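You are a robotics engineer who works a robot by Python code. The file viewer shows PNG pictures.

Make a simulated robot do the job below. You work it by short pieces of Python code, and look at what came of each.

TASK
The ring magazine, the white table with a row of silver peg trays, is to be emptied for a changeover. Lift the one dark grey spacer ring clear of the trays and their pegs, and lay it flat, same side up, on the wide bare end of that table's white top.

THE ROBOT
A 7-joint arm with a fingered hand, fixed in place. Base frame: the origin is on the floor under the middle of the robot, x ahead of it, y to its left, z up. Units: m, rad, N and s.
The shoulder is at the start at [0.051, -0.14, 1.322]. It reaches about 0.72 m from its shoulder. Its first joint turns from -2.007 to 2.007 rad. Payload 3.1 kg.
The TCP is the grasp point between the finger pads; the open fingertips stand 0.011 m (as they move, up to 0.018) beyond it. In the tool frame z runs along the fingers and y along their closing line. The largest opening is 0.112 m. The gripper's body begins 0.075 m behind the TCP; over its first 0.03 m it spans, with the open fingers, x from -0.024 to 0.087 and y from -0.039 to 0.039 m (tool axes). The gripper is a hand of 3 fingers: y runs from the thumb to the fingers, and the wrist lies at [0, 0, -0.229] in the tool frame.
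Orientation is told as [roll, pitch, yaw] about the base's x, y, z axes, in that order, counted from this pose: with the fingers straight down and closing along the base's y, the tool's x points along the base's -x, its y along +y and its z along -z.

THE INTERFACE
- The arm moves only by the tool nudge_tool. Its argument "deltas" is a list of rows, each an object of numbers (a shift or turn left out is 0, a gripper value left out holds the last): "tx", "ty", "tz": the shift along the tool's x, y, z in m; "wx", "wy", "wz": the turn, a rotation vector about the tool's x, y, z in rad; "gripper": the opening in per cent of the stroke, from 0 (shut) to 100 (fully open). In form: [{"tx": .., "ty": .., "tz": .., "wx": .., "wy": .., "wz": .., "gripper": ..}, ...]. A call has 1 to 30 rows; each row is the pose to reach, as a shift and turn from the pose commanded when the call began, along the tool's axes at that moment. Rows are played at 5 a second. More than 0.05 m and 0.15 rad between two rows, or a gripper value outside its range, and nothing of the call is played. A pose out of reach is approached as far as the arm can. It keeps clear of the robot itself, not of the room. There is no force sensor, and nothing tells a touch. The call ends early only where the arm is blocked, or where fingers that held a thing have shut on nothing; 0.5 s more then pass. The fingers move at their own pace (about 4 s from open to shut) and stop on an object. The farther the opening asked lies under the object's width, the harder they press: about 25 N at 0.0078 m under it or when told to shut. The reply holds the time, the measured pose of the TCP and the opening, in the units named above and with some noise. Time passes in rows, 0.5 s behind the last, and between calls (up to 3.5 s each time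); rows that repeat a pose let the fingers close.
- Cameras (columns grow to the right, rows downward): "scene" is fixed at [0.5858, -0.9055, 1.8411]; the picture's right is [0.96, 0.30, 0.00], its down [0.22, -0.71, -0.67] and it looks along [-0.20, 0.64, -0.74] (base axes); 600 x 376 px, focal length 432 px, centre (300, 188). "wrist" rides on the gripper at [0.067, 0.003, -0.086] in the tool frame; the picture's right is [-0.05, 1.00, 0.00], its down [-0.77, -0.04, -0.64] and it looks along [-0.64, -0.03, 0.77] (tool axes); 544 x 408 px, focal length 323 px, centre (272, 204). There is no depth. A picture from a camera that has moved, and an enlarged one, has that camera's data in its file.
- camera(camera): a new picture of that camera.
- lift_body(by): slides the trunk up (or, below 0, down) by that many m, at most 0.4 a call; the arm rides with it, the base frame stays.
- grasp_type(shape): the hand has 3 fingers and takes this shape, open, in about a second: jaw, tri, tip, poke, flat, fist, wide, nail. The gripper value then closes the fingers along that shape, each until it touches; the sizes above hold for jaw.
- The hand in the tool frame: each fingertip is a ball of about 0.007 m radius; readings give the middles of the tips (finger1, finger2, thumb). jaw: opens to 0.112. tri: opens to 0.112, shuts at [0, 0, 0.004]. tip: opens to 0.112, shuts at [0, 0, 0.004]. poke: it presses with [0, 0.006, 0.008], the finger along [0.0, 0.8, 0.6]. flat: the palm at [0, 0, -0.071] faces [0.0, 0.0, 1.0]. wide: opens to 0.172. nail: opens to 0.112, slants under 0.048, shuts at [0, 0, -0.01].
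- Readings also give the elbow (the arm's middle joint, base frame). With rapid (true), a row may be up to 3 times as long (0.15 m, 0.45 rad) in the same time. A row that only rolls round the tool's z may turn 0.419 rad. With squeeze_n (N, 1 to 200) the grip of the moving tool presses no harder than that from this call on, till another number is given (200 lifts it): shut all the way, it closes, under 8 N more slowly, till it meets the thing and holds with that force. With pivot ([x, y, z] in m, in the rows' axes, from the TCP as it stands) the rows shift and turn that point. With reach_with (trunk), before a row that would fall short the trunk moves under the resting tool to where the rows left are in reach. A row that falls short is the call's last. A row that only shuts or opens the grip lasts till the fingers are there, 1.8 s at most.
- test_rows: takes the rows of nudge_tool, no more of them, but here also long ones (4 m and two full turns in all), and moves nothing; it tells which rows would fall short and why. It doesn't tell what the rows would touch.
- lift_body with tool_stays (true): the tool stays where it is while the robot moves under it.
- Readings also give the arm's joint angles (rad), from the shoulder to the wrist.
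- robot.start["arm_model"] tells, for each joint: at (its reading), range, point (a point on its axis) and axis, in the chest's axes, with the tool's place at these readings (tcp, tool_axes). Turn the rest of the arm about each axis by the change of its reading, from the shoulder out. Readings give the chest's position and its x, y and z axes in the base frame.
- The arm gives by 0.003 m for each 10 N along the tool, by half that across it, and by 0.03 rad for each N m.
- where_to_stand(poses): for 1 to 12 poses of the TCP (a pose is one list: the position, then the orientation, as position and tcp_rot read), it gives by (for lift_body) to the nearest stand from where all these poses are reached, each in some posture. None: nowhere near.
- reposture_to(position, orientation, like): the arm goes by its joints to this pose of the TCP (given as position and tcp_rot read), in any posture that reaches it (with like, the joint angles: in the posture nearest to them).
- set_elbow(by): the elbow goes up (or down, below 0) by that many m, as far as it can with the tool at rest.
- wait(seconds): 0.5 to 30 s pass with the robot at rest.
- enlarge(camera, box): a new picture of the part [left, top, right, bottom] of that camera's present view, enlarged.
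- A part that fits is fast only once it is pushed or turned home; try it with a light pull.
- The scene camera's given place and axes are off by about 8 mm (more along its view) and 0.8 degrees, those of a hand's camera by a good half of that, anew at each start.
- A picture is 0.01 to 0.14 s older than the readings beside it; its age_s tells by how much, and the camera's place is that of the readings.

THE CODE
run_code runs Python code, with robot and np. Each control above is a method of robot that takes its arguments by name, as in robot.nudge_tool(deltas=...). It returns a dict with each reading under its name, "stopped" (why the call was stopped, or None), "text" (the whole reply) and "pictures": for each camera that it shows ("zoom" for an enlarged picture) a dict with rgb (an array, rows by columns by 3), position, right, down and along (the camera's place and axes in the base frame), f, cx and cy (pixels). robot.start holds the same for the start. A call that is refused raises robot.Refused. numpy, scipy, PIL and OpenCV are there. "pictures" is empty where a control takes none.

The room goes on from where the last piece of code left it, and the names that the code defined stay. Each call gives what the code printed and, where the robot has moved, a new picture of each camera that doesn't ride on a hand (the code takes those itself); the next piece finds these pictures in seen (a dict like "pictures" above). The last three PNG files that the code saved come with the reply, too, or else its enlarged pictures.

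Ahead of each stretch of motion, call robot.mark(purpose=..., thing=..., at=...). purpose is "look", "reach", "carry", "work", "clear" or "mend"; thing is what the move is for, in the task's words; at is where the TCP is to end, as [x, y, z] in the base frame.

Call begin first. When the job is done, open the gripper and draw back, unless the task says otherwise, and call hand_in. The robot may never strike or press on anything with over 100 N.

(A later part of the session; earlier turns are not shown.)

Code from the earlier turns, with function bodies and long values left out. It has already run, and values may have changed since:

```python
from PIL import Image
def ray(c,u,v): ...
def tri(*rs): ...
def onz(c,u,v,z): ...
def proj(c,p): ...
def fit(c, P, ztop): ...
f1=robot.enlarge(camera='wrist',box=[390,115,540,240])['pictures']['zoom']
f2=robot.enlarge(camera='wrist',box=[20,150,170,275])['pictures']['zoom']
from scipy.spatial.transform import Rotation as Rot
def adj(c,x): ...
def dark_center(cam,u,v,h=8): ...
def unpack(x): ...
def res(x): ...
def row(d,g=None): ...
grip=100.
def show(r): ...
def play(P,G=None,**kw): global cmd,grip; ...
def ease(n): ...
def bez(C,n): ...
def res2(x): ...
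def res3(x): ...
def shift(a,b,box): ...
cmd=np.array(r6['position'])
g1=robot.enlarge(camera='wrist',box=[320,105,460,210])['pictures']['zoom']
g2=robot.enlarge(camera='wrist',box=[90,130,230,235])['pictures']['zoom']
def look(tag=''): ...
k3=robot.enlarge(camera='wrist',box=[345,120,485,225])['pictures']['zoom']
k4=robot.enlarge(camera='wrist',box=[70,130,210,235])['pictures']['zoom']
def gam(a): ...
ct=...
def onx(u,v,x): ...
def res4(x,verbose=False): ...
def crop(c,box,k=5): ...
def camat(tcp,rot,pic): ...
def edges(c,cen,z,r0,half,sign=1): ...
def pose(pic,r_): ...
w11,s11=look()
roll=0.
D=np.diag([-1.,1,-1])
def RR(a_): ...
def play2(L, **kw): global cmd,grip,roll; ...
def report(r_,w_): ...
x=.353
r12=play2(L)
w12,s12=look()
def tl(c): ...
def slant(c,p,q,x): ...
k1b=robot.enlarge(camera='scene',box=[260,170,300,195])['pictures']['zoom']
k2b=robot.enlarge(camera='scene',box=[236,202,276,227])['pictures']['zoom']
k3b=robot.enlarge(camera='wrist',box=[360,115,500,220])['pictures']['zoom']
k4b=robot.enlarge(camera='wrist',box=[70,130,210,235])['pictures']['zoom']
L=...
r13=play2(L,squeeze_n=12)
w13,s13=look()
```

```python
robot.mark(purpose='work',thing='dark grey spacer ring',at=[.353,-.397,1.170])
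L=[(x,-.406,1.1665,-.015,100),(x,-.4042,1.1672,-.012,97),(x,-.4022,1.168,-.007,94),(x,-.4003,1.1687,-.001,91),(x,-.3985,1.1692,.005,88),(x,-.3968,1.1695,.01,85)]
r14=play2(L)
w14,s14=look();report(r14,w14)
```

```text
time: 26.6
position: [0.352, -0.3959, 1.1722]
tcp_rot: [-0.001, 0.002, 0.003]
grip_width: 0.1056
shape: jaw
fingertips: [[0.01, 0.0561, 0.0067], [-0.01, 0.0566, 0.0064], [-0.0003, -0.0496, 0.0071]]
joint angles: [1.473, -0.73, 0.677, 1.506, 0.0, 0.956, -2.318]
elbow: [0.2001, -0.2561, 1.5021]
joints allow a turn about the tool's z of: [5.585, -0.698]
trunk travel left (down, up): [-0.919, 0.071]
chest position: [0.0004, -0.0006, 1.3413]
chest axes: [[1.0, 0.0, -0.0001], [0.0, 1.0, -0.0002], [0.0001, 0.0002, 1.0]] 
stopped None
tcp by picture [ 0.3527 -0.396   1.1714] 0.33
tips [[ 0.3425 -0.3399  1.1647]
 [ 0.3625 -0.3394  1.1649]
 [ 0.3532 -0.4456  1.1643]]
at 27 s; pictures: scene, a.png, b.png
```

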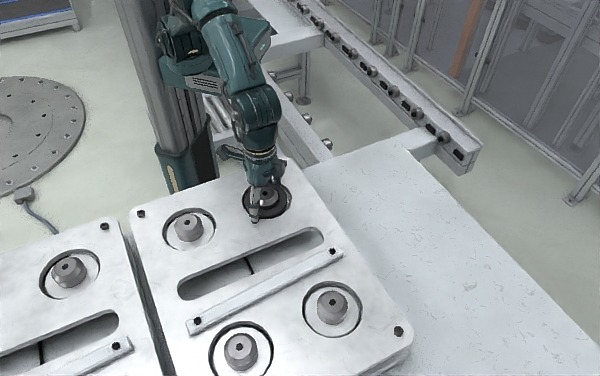

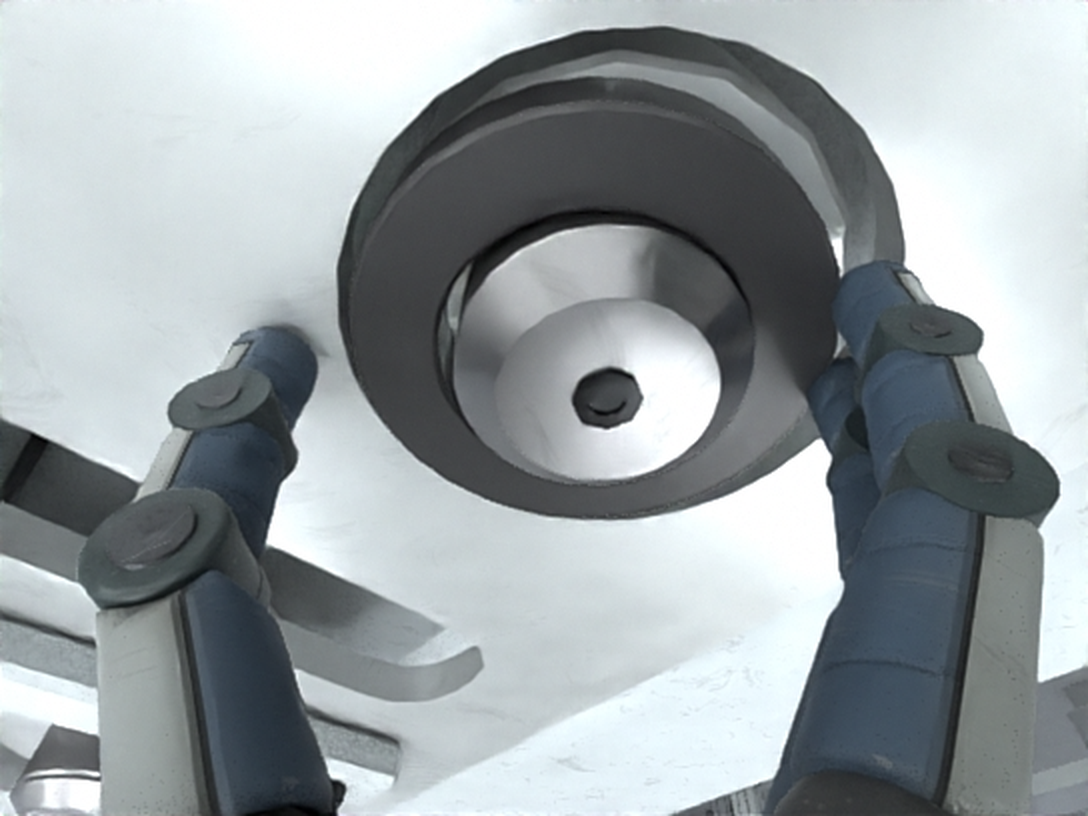

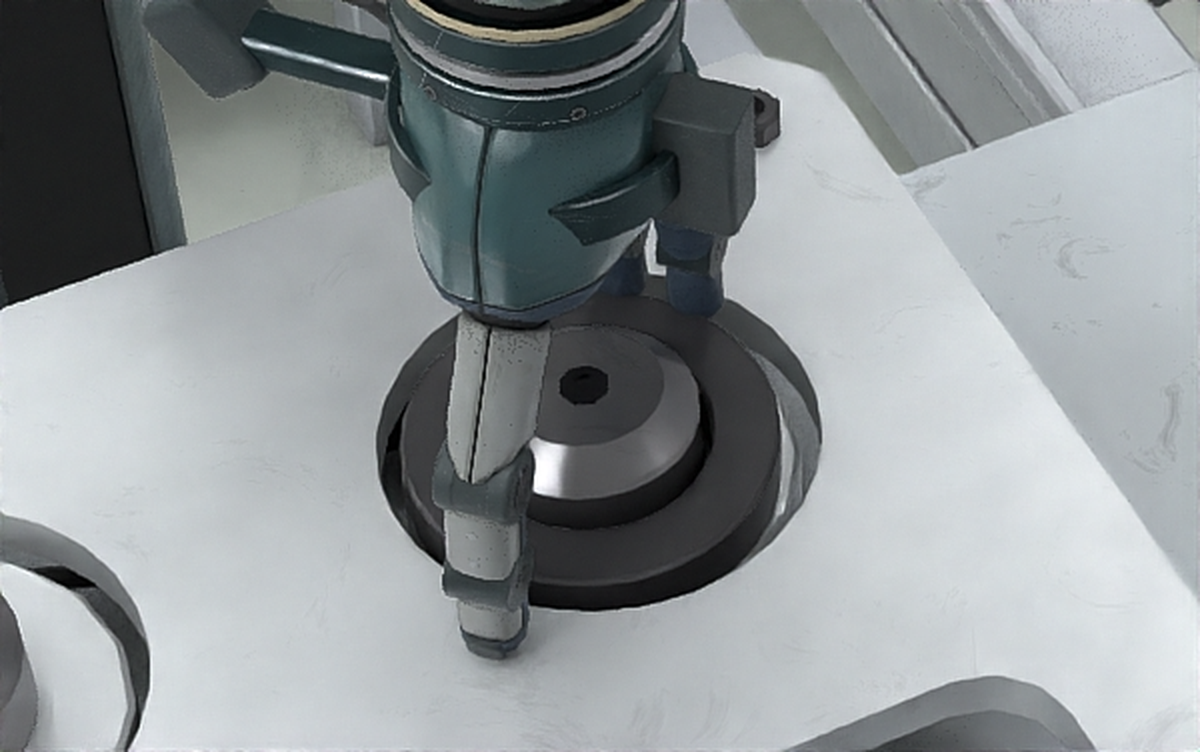

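```python
robot.mark(purpose='mend',thing='dark grey spacer ring',at=[.353,-.387,1.171])
L=[(x,-.3958,1.1700,0,82),(x,-.3942,1.1705,-.008,79),(x,-.3926,1.1707,-.012,76),(x,-.391,1.1708,-.014,73),(x,-.3894,1.1708,-.014,70),(x,-.388,1.1708,-.014,67),(x,-.387,1.1708,-.014,64)]
r15=play2(L,squeeze_n=8)
w15,s15=look();report(r15,w15)
```

```text
time: 29.0
position: [0.3532, -0.3879, 1.1721]
tcp_rot: [-0.016, -0.004, 0.004]
grip_width: 0.0862
shape: jaw
fingertips: [[0.01, 0.0499, 0.0052], [-0.01, 0.0494, 0.0045], [0.0004, -0.0458, 0.0045]]
joint angles: [1.482, -0.766, 0.644, 1.571, -0.012, 0.913, -2.285]
elbow: [0.1995, -0.2503, 1.5101]
joints allow a turn about the tool's z of: [5.585, -0.698]
trunk travel left (down, up): [-0.919, 0.071]
chest position: [-0.0001, -0.001, 1.3413]
chest axes: [[1.0, 0.0, -0.0004], [0.0, 1.0, 0.001], [0.0004, -0.001, 1.0]] 
stopped None
tcp by picture [ 0.3525 -0.3883  1.1703] 0.3
tips [[ 0.3424 -0.3385  1.1643]
 [ 0.3623 -0.3389  1.1651]
 [ 0.3523 -0.4342  1.1666]]
at 29 s; pictures: scene, a.png, b.png
```

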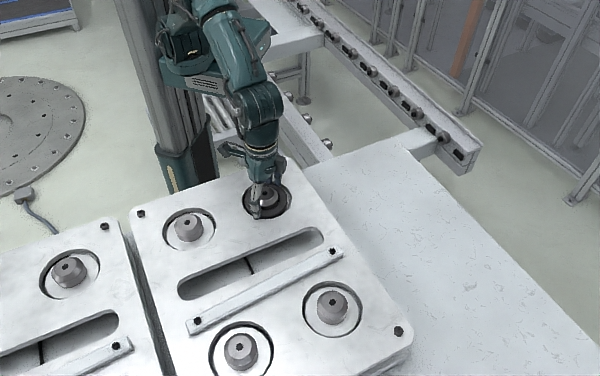

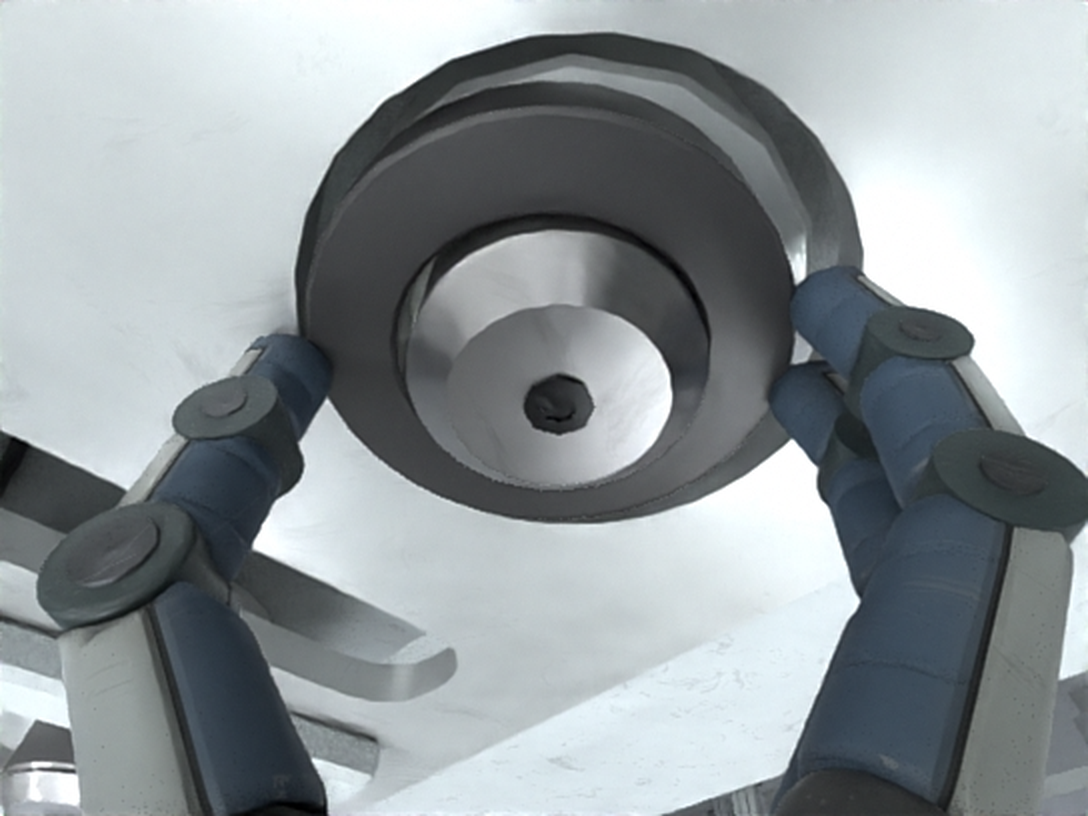

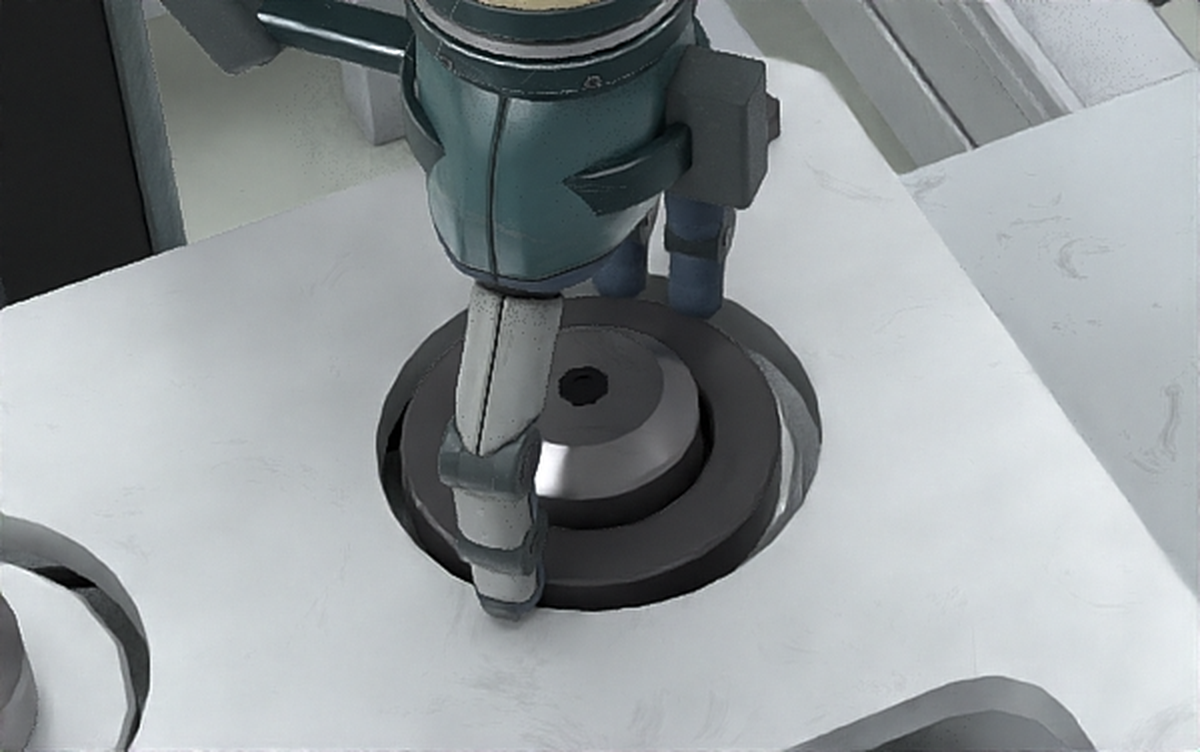

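```python
for nm,box in dict(peg=(277,178,312,206),ringR=(365,165,395,215),ringNear=(300,275,360,296),innerNear=(280,255,330,270),innerR=(345,195,365,235)).items():
    print(nm,*[shift(s11,q,box) for q in(s12,s13,s14,s15)])
def crop(c,box,k=5):
    l,t,r_,b_=box;return np.array(Image.fromarray(gam(c['rgb'][t:b_,l:r_])).resize(((r_-l)*k,(b_-t)*k),Image.LANCZOS))
B=(280,115,420,235)
Image.fromarray(np.vstack([np.hstack([crop(c,B) for c in(s12,s13)]),np.hstack([crop(c,B) for c in(s14,s15)])])).save('a.png')
```

```text
peg [0.0475 0.016 ] [-0.0445 -0.0883] [-0.0308  0.126 ] [-0.2856  0.4589]
ringR [-0.0622  0.0882] [-0.0679 -0.0739] [-0.1772 -0.247 ] [-0.0937  0.0423]
ringNear [ 0.6355 -0.4536] [ 0.8123 -0.5612] [-0.0584 -0.0388] [ 0.2783 -0.2286]
innerNear [-0.0618  0.1214] [ 0.5215 -0.0103] [ 0.1419 -0.1768] [-0.2233  0.1696]
innerR [-0.0147  0.0322] [-0.1202  0.2234] [-0.1062 -0.2317] [-0.3201  0.7016]
at 29 s; pictures: a.png
```

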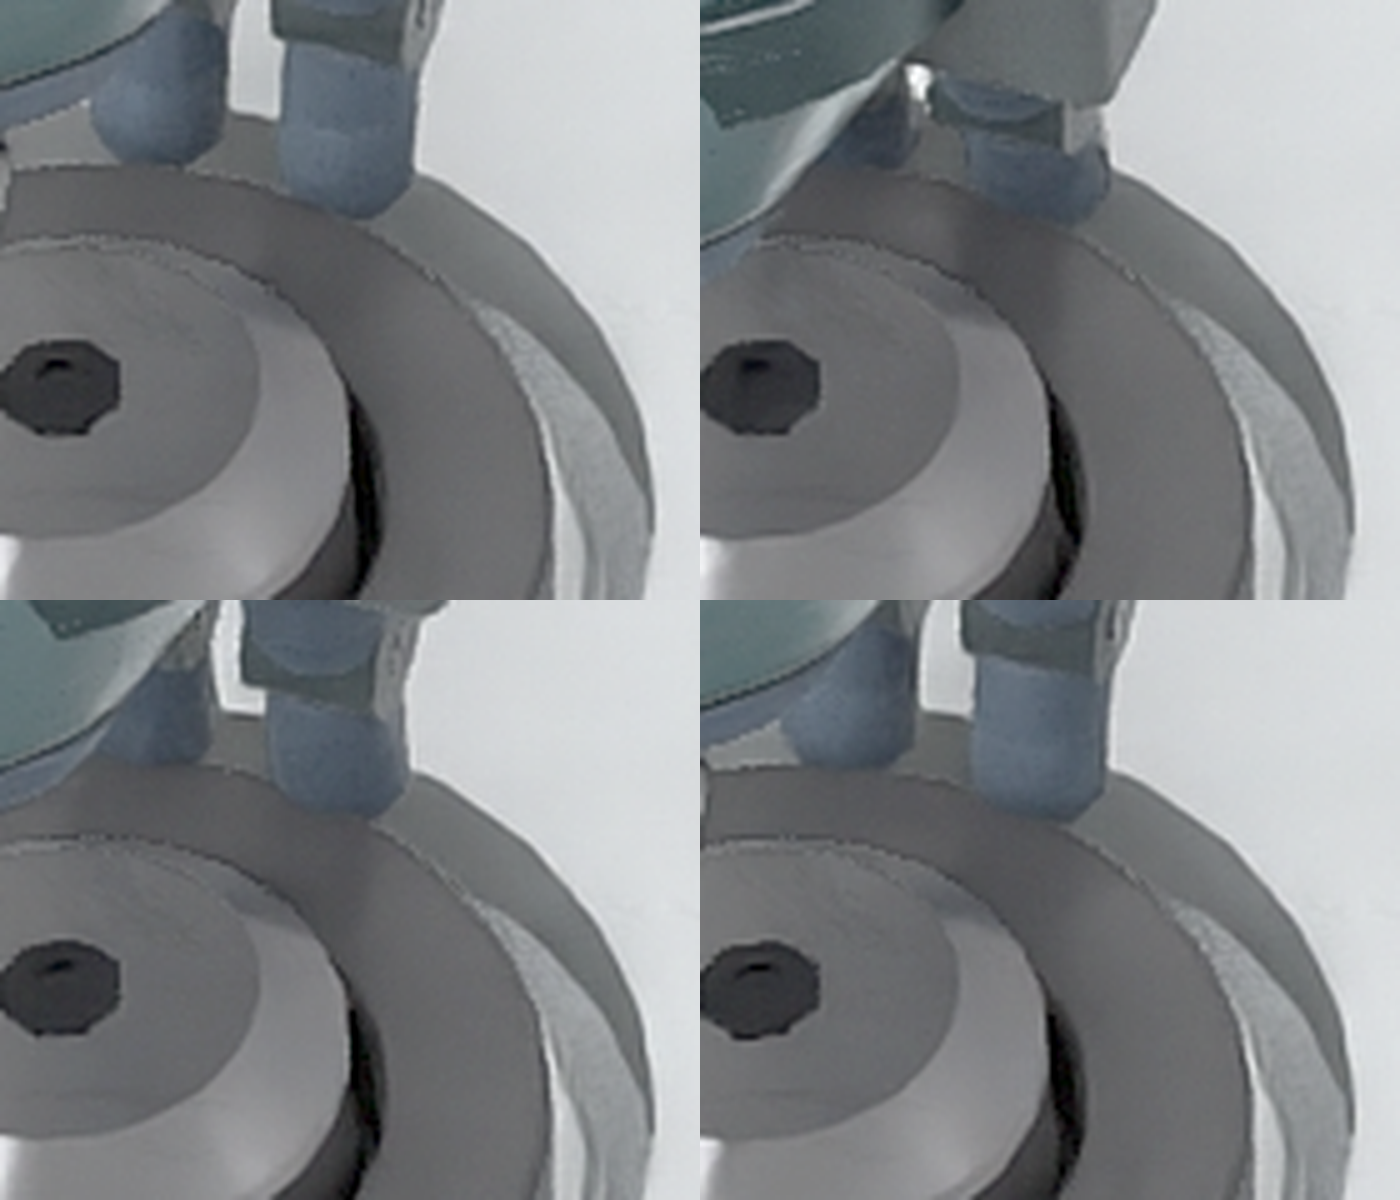

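```python
robot.mark(purpose='mend',thing='dark grey spacer ring',at=[.353,-.360,1.168])
L=[(x,-.3865,1.1705,-.008,97),(x,-.384,1.170,.004,97),(x,-.381,1.1693,.016,97),(x,-.378,1.169,.026,97),(x,-.375,1.1688,.03,97),(x,-.372,1.1685,.03,97),(x,-.369,1.1682,.03,97),(x,-.366,1.1678,.03,97),(x,-.3635,1.167,.03,97),(x,-.3615,1.1665,.03,97),(x,-.3595,1.1665,.03,97)]
r16=play2(L)
w16,s16=look();report(r16,w16)
```

```text
time: 31.7
position: [0.3531, -0.3617, 1.1679]
tcp_rot: [0.026, 0.002, 0.003]
grip_width: 0.1085
shape: jaw
fingertips: [[0.0093, 0.0618, 0.0038], [-0.0099, 0.0606, 0.0048], [0.0002, -0.0638, 0.0026]]
joint angles: [1.482, -0.806, 0.609, 1.649, 0.021, 0.899, -2.262]
elbow: [0.2004, -0.2366, 1.5165]
joints allow a turn about the tool's z of: [5.585, -0.698]
trunk travel left (down, up): [-0.919, 0.071]
chest position: [0.0007, -0.0018, 1.3411]
chest axes: [[1.0, -0.0001, -0.0003], [0.0001, 1.0, 0.002], [0.0003, -0.002, 1.0]] 
stopped None
tcp by picture [ 0.3526 -0.3619  1.1678] 0.44
tips [[ 0.3431 -0.3     1.1656]
 [ 0.3623 -0.3012  1.1645]
 [ 0.3525 -0.4256  1.1635]]
at 32 s; pictures: scene, a.png, b.png
```

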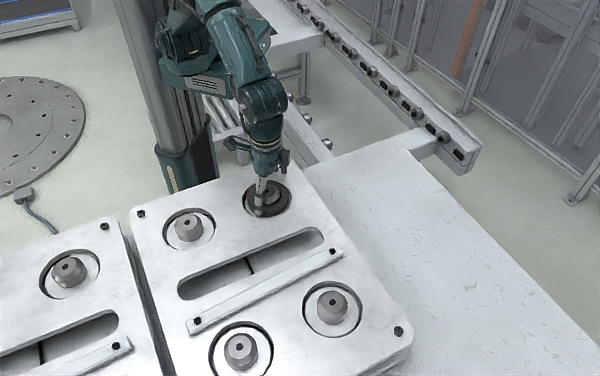

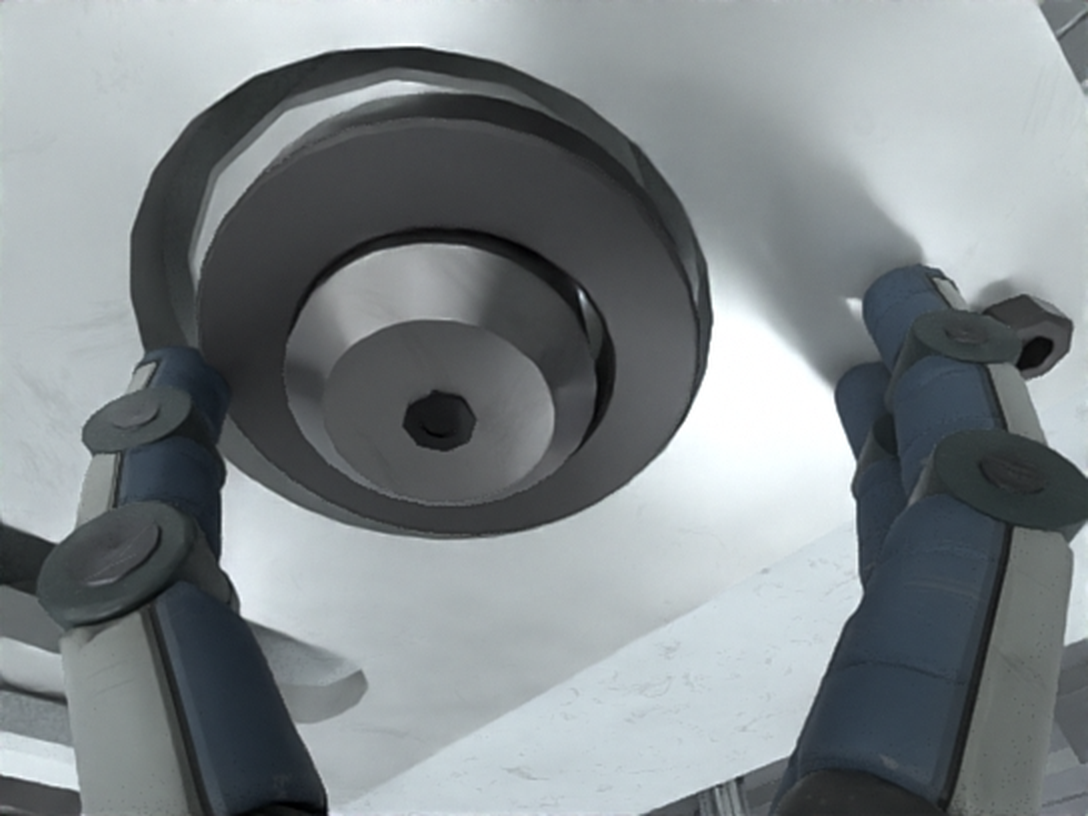

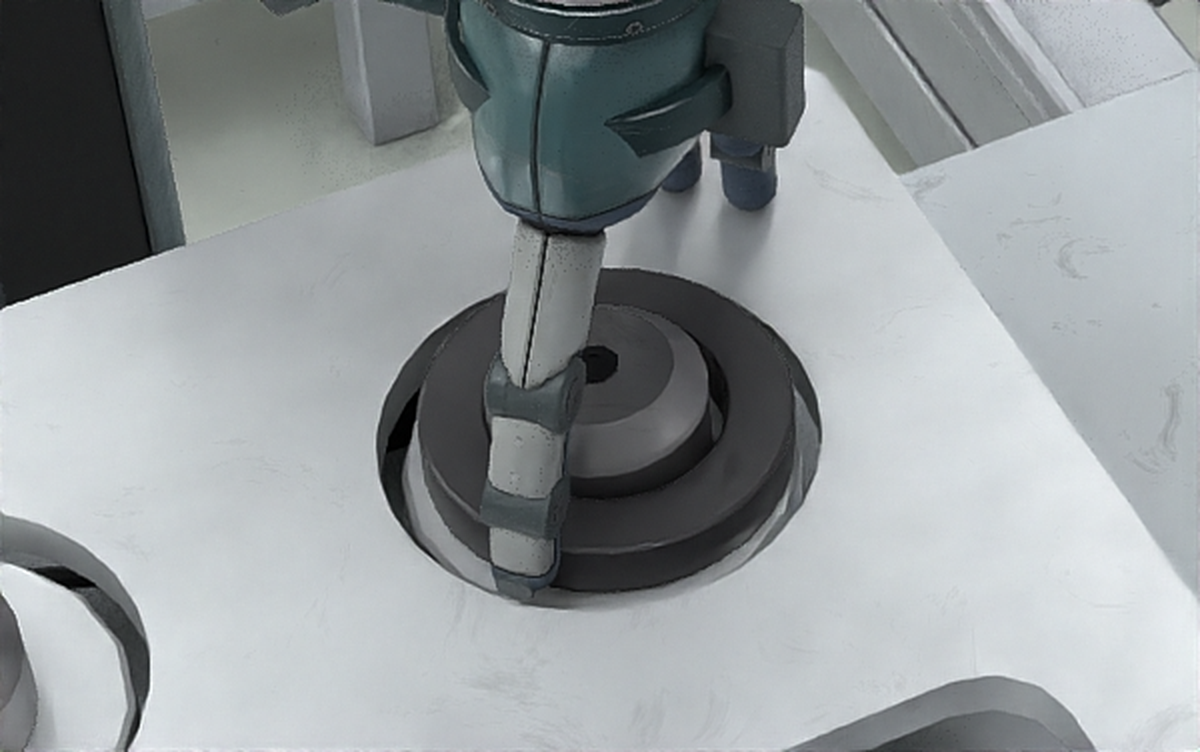

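```python
robot.mark(purpose='mend',thing='dark grey spacer ring',at=[.353,-.377,1.171])
L=[(x,-.3592,1.166,.03,87),(x,-.3598,1.166,.03,87),(x,-.361,1.1665,.03,87),(x,-.3625,1.167,.03,87),(x,-.364,1.1675,.03,87),(x,-.3655,1.168,.03,87)]
r17=play2(L,squeeze_n=12)
w17,s17=look();report(r17,w17)
```

```text
time: 38.2
position: [0.3528, -0.3679, 1.169]
tcp_rot: [0.034, 0.003, 0.004]
grip_width: 0.0946
shape: jaw
fingertips: [[0.01, 0.0488, 0.0064], [-0.0106, 0.0496, 0.0067], [-0.0002, -0.0582, 0.0038]]
joint angles: [1.478, -0.785, 0.62, 1.62, 0.028, 0.923, -2.285]
elbow: [0.1969, -0.2444, 1.5126]
joints allow a turn about the tool's z of: [5.585, -0.698]
trunk travel left (down, up): [-0.919, 0.071]
chest position: [0.0013, -0.0032, 1.3404]
chest axes: [[1.0, 0.0, -0.0004], [0.0, 1.0, 0.0032], [0.0004, -0.0032, 1.0]] 
stopped None
tcp by picture [ 0.3522 -0.3684  1.1693] 0.38
tips [[ 0.342  -0.3195  1.1646]
 [ 0.3626 -0.3186  1.1643]
 [ 0.3526 -0.4265  1.1635]]
at 38 s; pictures: scene, a.png, b.png
```

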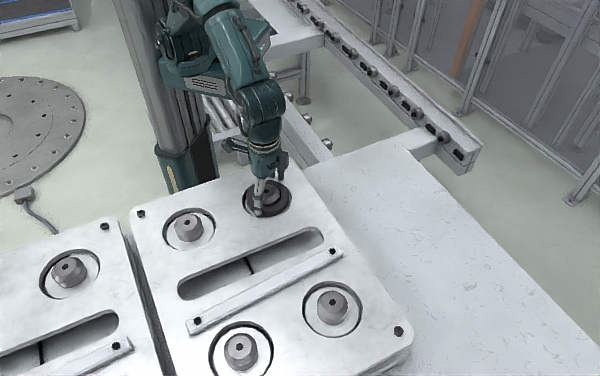

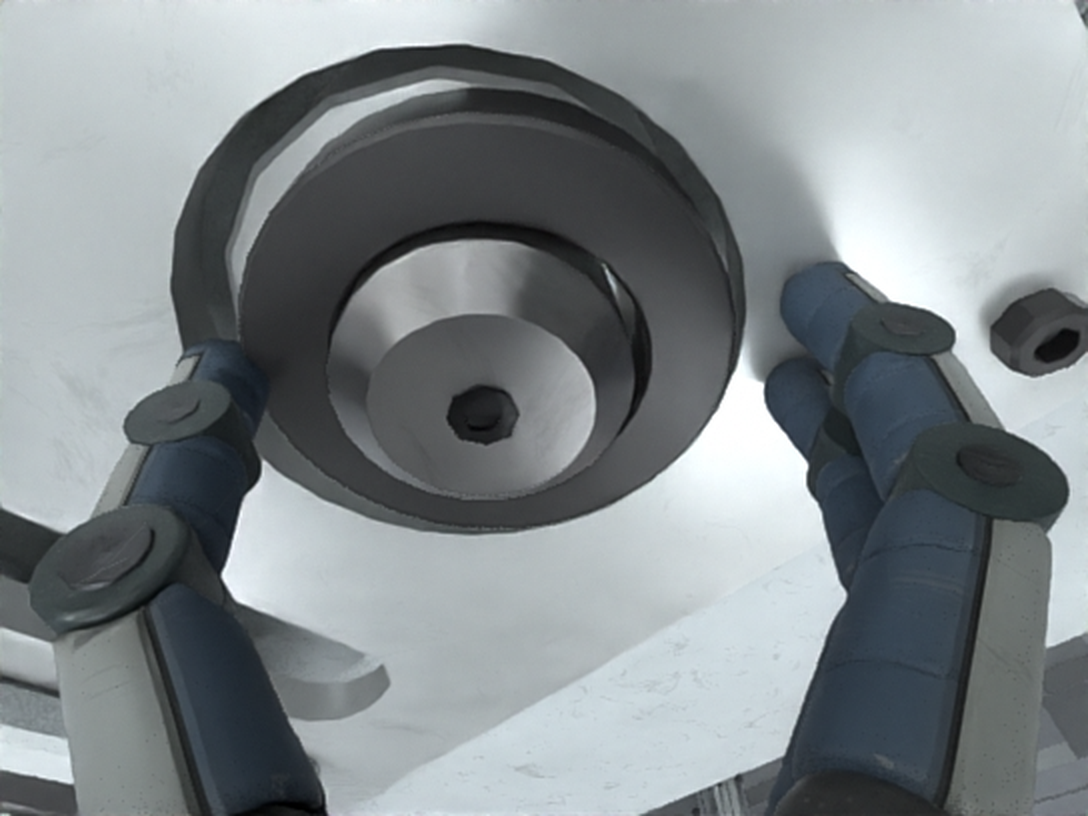

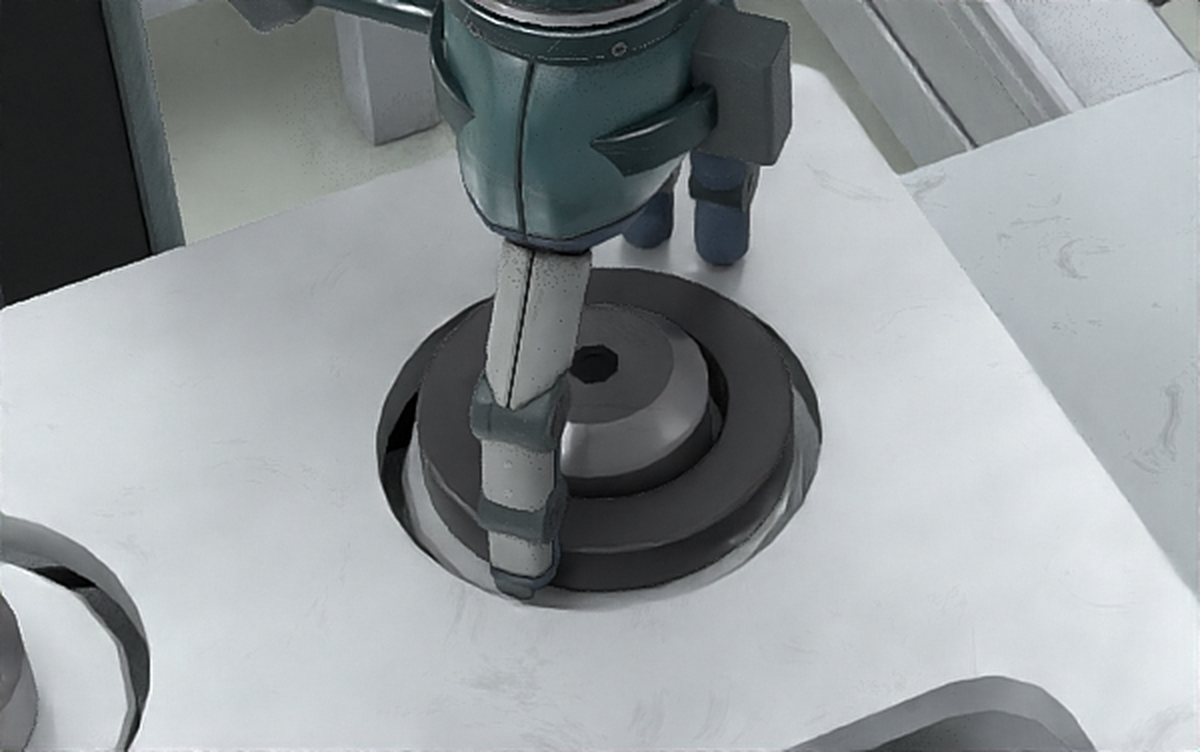

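```python
L=[(x,-.367,1.168,.028,84),(x,-.369,1.1678,.025,81),(x,-.371,1.1676,.022,78),(x,-.373,1.1674,.02,75),(x,-.375,1.1672,.02,72)]
r18=play2(L,squeeze_n=25)
w18,s18=look();report(r18,w18)
```

```text
time: 39.7
position: [0.3529, -0.3771, 1.1694]
tcp_rot: [0.029, 0.001, 0.002]
grip_width: 0.0845
shape: jaw
fingertips: [[0.0096, 0.0465, 0.0062], [-0.0101, 0.0455, 0.0056], [0.0002, -0.0484, 0.0055]]
joint angles: [1.473, -0.761, 0.639, 1.583, 0.024, 0.935, -2.3]
elbow: [0.2019, -0.247, 1.5129]
joints allow a turn about the tool's z of: [5.585, -0.698]
trunk travel left (down, up): [-0.919, 0.071]
chest position: [0.0005, -0.0032, 1.3415]
chest axes: [[1.0, 0.0001, -0.0001], [-0.0001, 1.0, 0.002], [0.0001, -0.002, 1.0]] 
stopped None
tcp by picture [ 0.3525 -0.3768  1.1695] 0.32
tips [[ 0.3428 -0.3302  1.1647]
 [ 0.3625 -0.3311  1.1652]
 [ 0.3524 -0.425   1.1626]]
at 40 s; pictures: scene, a.png, b.png
```

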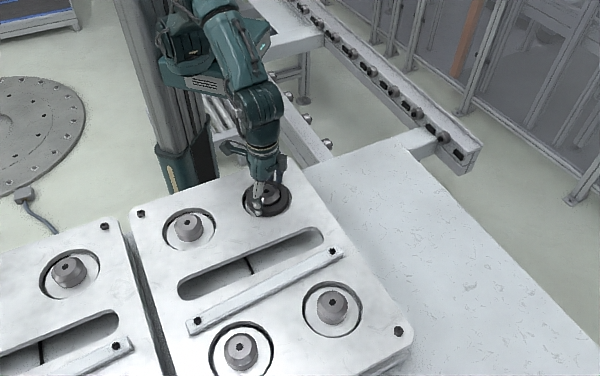

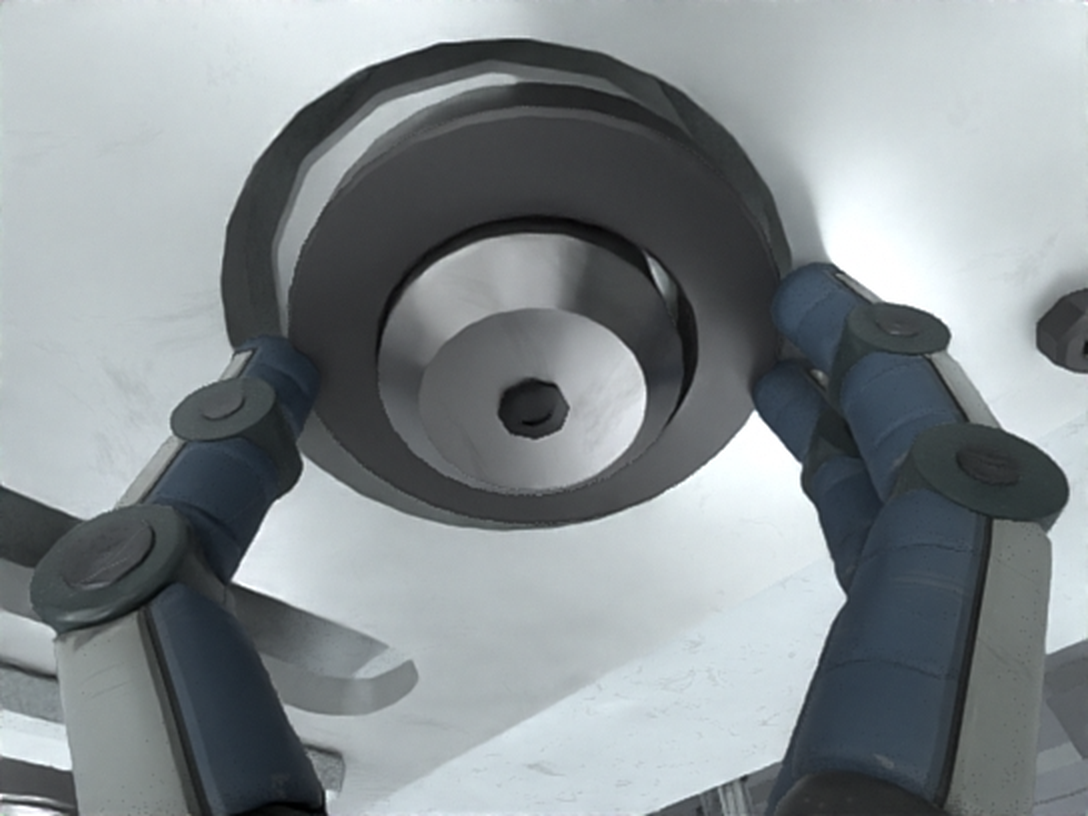

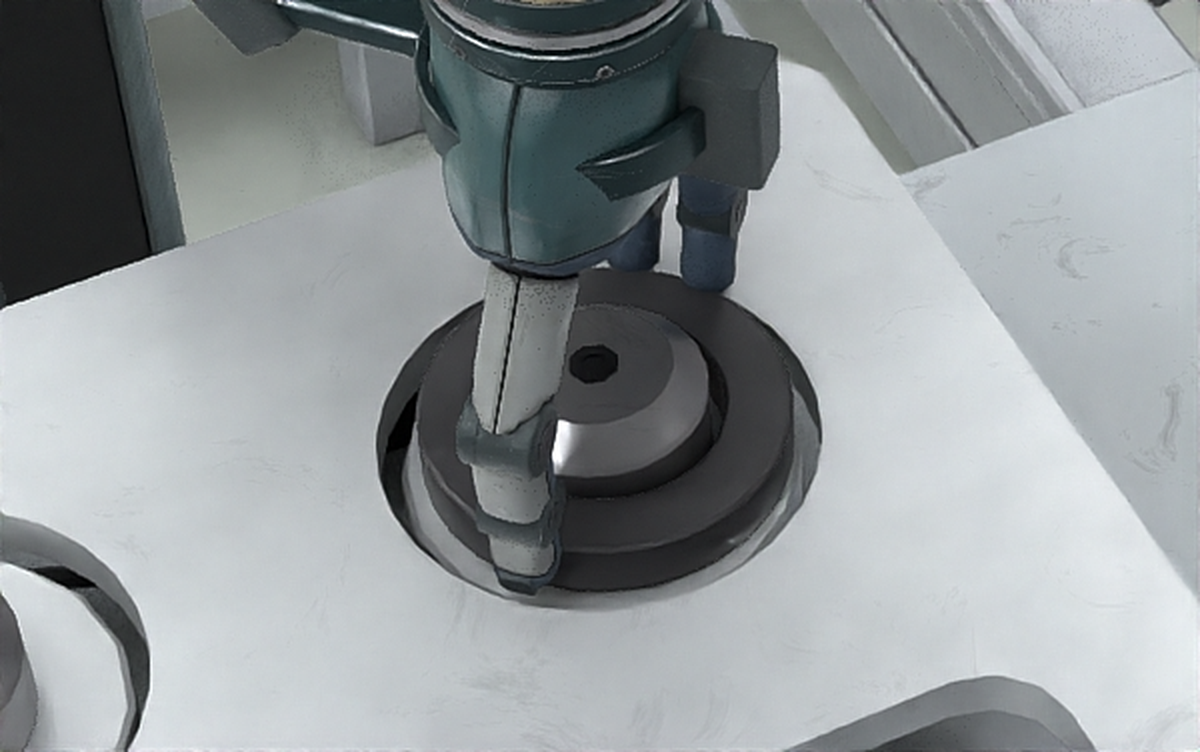

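```python
robot.mark(purpose='work',thing='dark grey spacer ring',at=[.353,-.376,1.172])
L=[(x,-.375,1.1672+.046*d,.02-d,62) for d in(.005,.018,.035,.052,.065)]
r19=play2(L)
w19,s19=look();report(r19,w19)
```

```text
time: 41.0
position: [0.353, -0.3765, 1.1728]
tcp_rot: [-0.034, -0.002, -0.001]
grip_width: 0.0784
shape: jaw
fingertips: [[0.0103, 0.0446, 0.0052], [-0.0105, 0.0452, 0.0057], [-0.0001, -0.0483, 0.0034]]
joint angles: [1.477, -0.796, 0.6, 1.642, -0.033, 0.874, -2.231]
elbow: [0.1962, -0.2396, 1.5163]
joints allow a turn about the tool's z of: [5.411, -0.698]
trunk travel left (down, up): [-0.919, 0.071]
chest position: [0.0002, -0.0028, 1.3415]
chest axes: [[1.0, 0.0, 0.0002], [0.0, 1.0, 0.0017], [-0.0002, -0.0017, 1.0]] 
stopped None
tcp by picture [ 0.3525 -0.3762  1.1713] 0.57
tips [[ 0.3423 -0.3318  1.1646]
 [ 0.3631 -0.3312  1.1641]
 [ 0.3526 -0.4246  1.1695]]
at 41 s; pictures: scene, a.png, b.png
```

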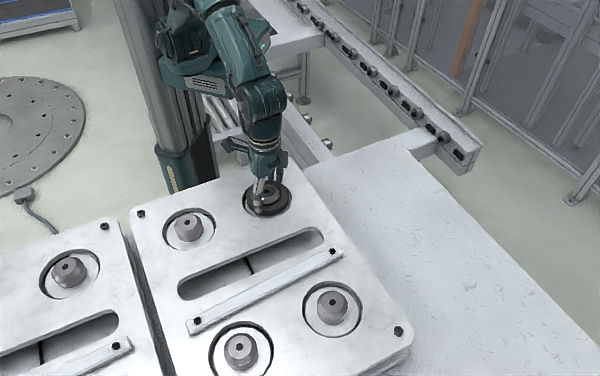

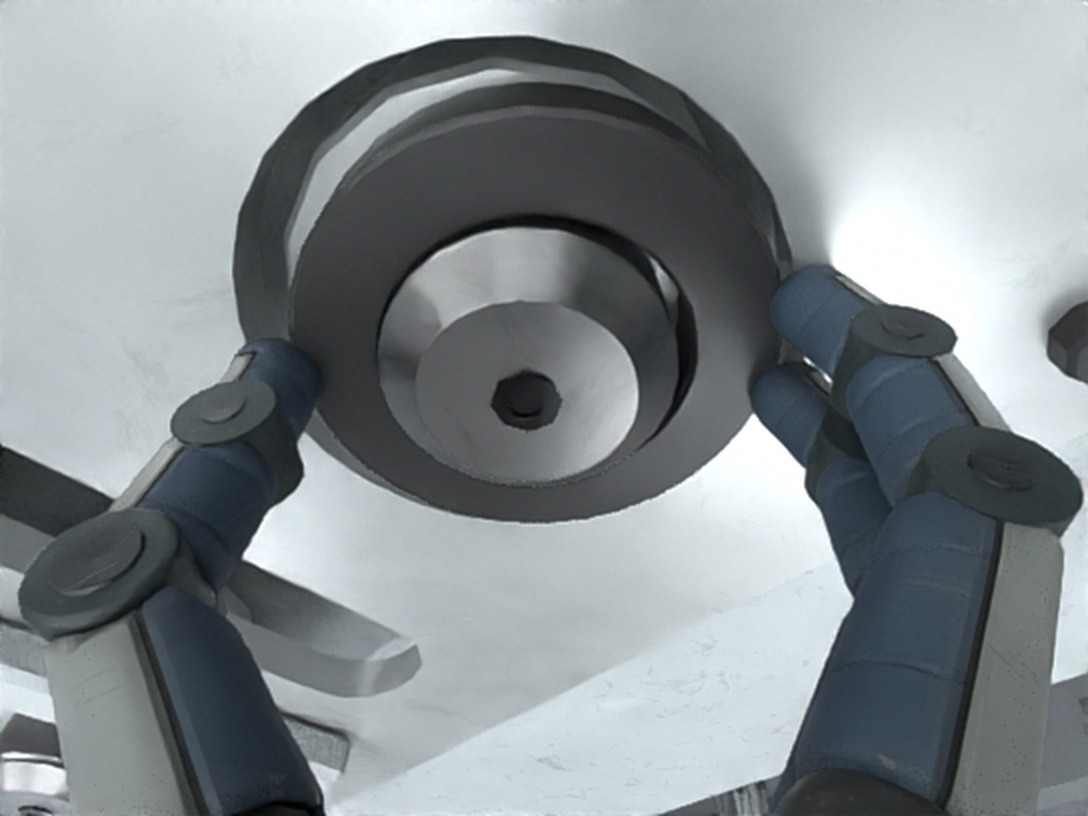

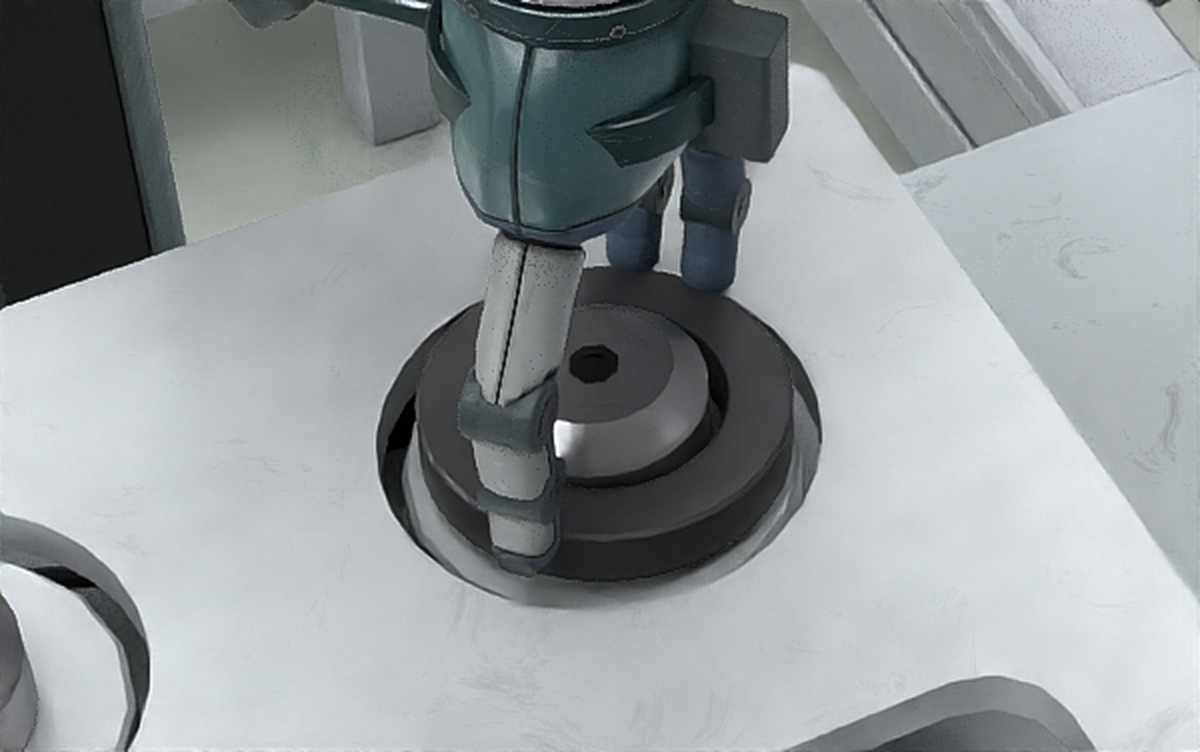

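```python
w19b,s19b=look()
for nm,box in dict(peg=(283,168,315,196),ringNear=(290,255,370,295),thumb=(238,245,283,290)).items():
    print(nm,shift(s19,s19b,box))
B=(195,120,420,312)
Image.fromarray(np.hstack([crop(c,B,4) for c in(s18,s19b)])).save('b.png')
B=(100,10,430,280)
Image.fromarray(np.hstack([crop(c,B,3) for c in(w18,w19b)])).save('a.png')
```

```text
peg [-0.0253 -0.0083]
ringNear [ 0.2217 -0.0622]
thumb [0.1074 0.0464]
at 41 s; pictures: b.png, a.png
```

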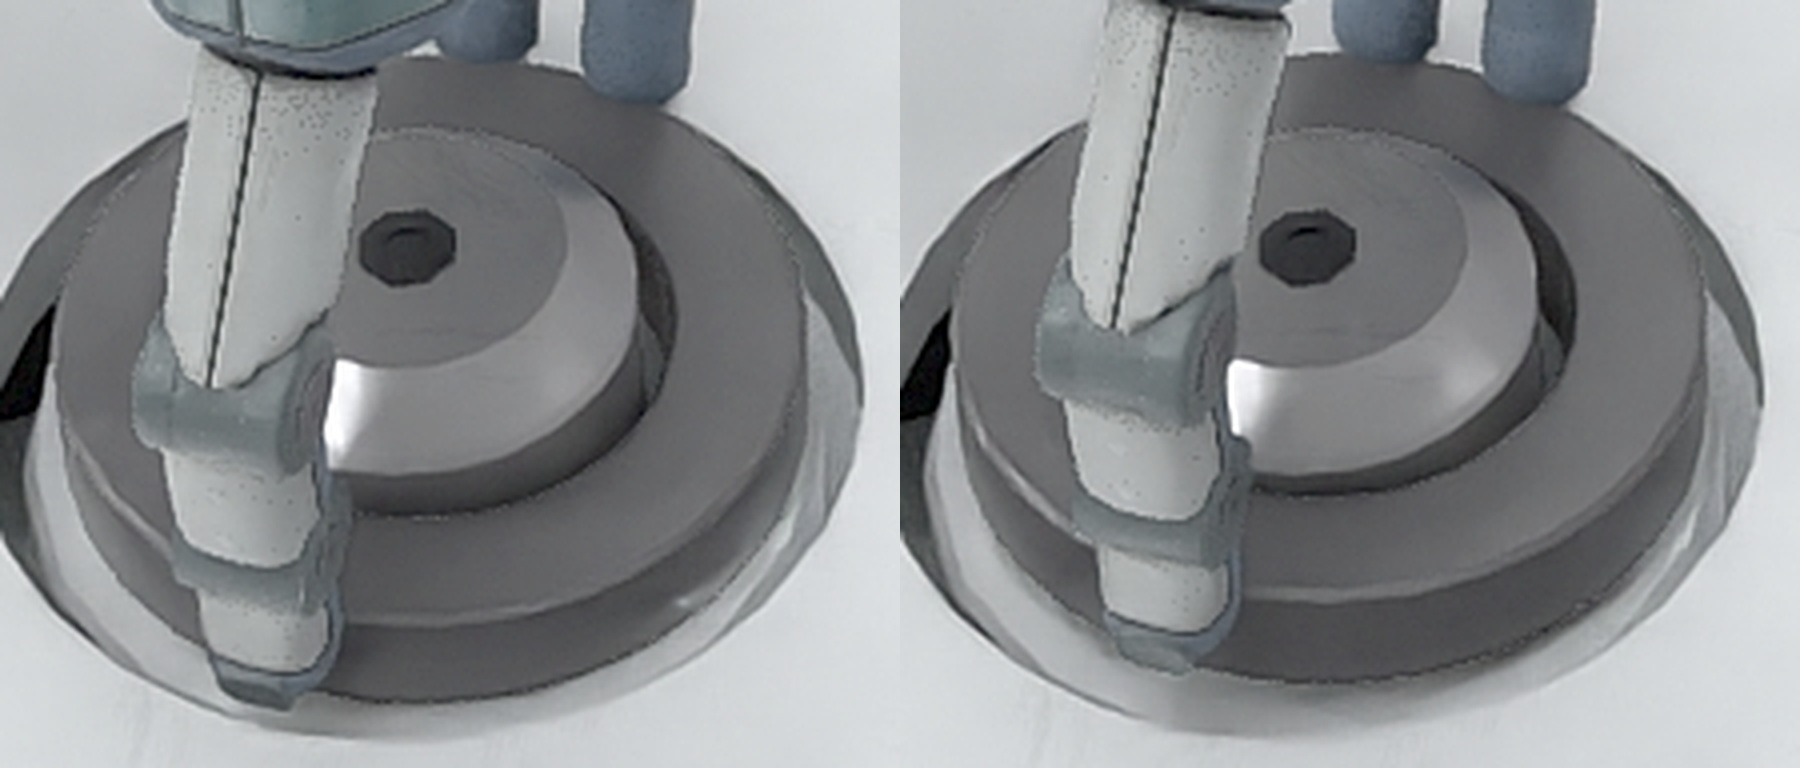

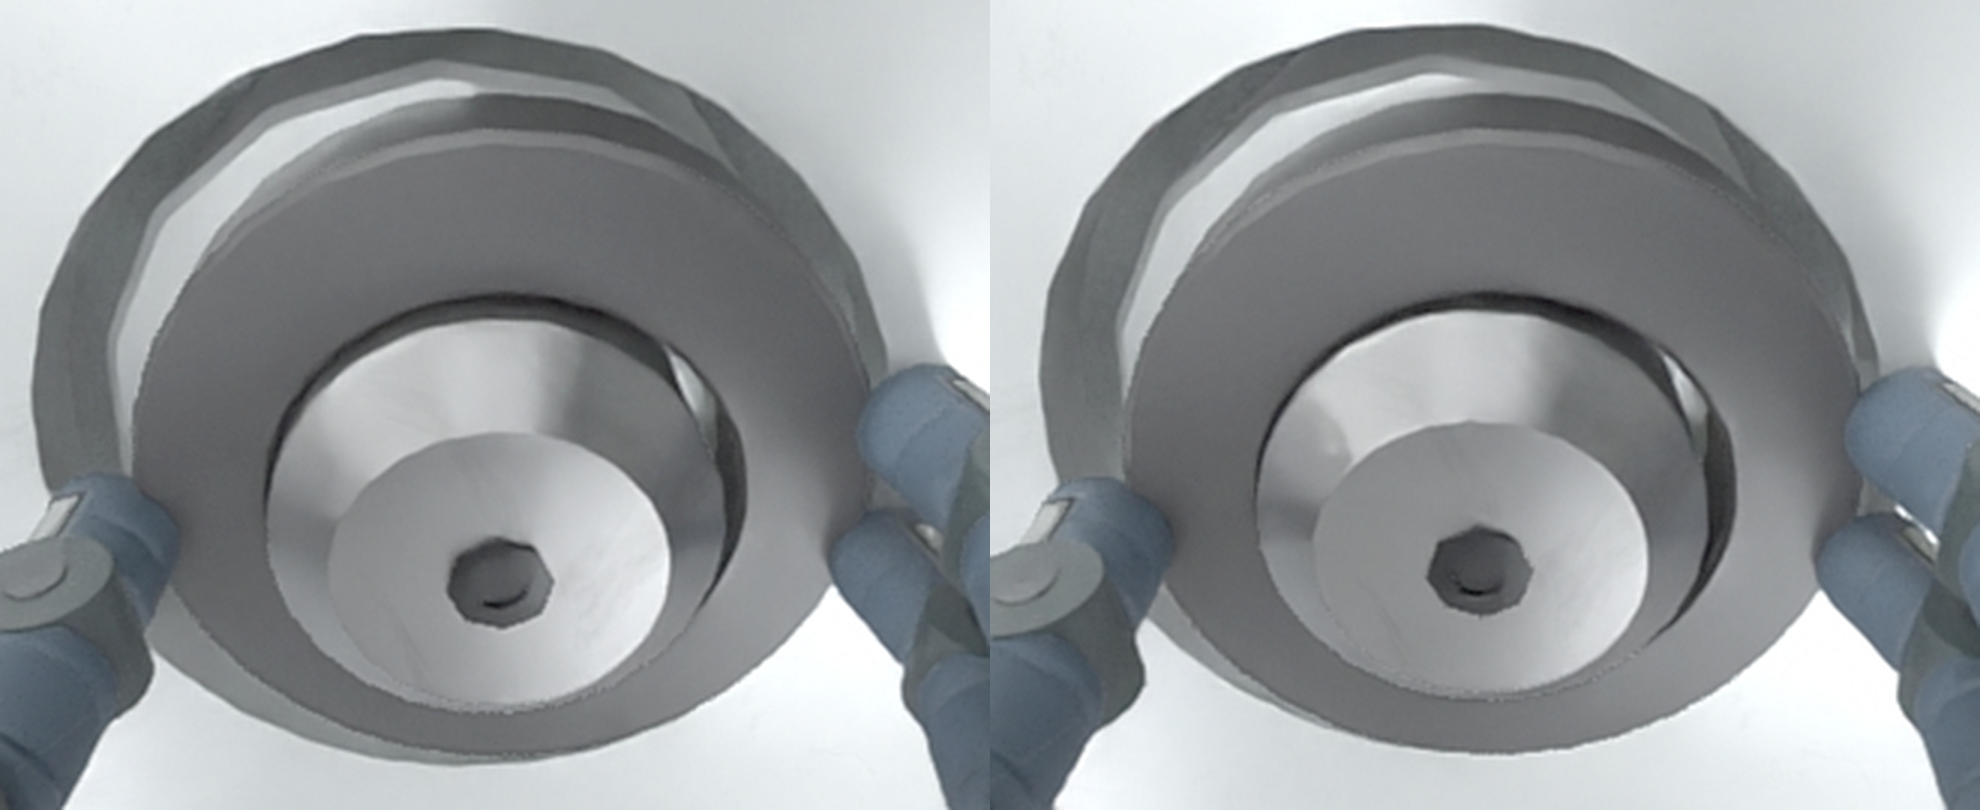

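```python
robot.mark(purpose='work',thing='dark grey spacer ring',at=[.353,-.376,1.176])
L=[(x,-.375,1.1672+.046*d,.02-d,62) for d in(.078,.1,.125,.147,.16)]
r20=play2(L)
w20,s20=look();report(r20,w20)
```

```text
time: 42.5
position: [0.3528, -0.3741, 1.1765]
tcp_rot: [-0.135, 0.001, 0.001]
grip_width: 0.0733
shape: jaw
fingertips: [[0.0103, 0.0411, 0.0052], [-0.0095, 0.0408, 0.0045], [0.0, -0.0374, 0.0041]]
joint angles: [1.475, -0.848, 0.545, 1.733, -0.155, 0.791, -2.093]
elbow: [0.1934, -0.2286, 1.5239]
joints allow a turn about the tool's z of: [5.236, -0.873]
trunk travel left (down, up): [-0.919, 0.071]
chest position: [0.0002, -0.0009, 1.341]
chest axes: [[1.0, 0.0002, -0.0002], [-0.0002, 1.0, 0.0009], [0.0002, -0.0009, 1.0]] 
stopped None
tcp by picture [ 0.3525 -0.3747  1.1759] 0.54
tips [[ 0.3422 -0.3347  1.1652]
 [ 0.362  -0.3348  1.1659]
 [ 0.3526 -0.4123  1.1768]]
at 42 s; pictures: scene, a.png, b.png
```

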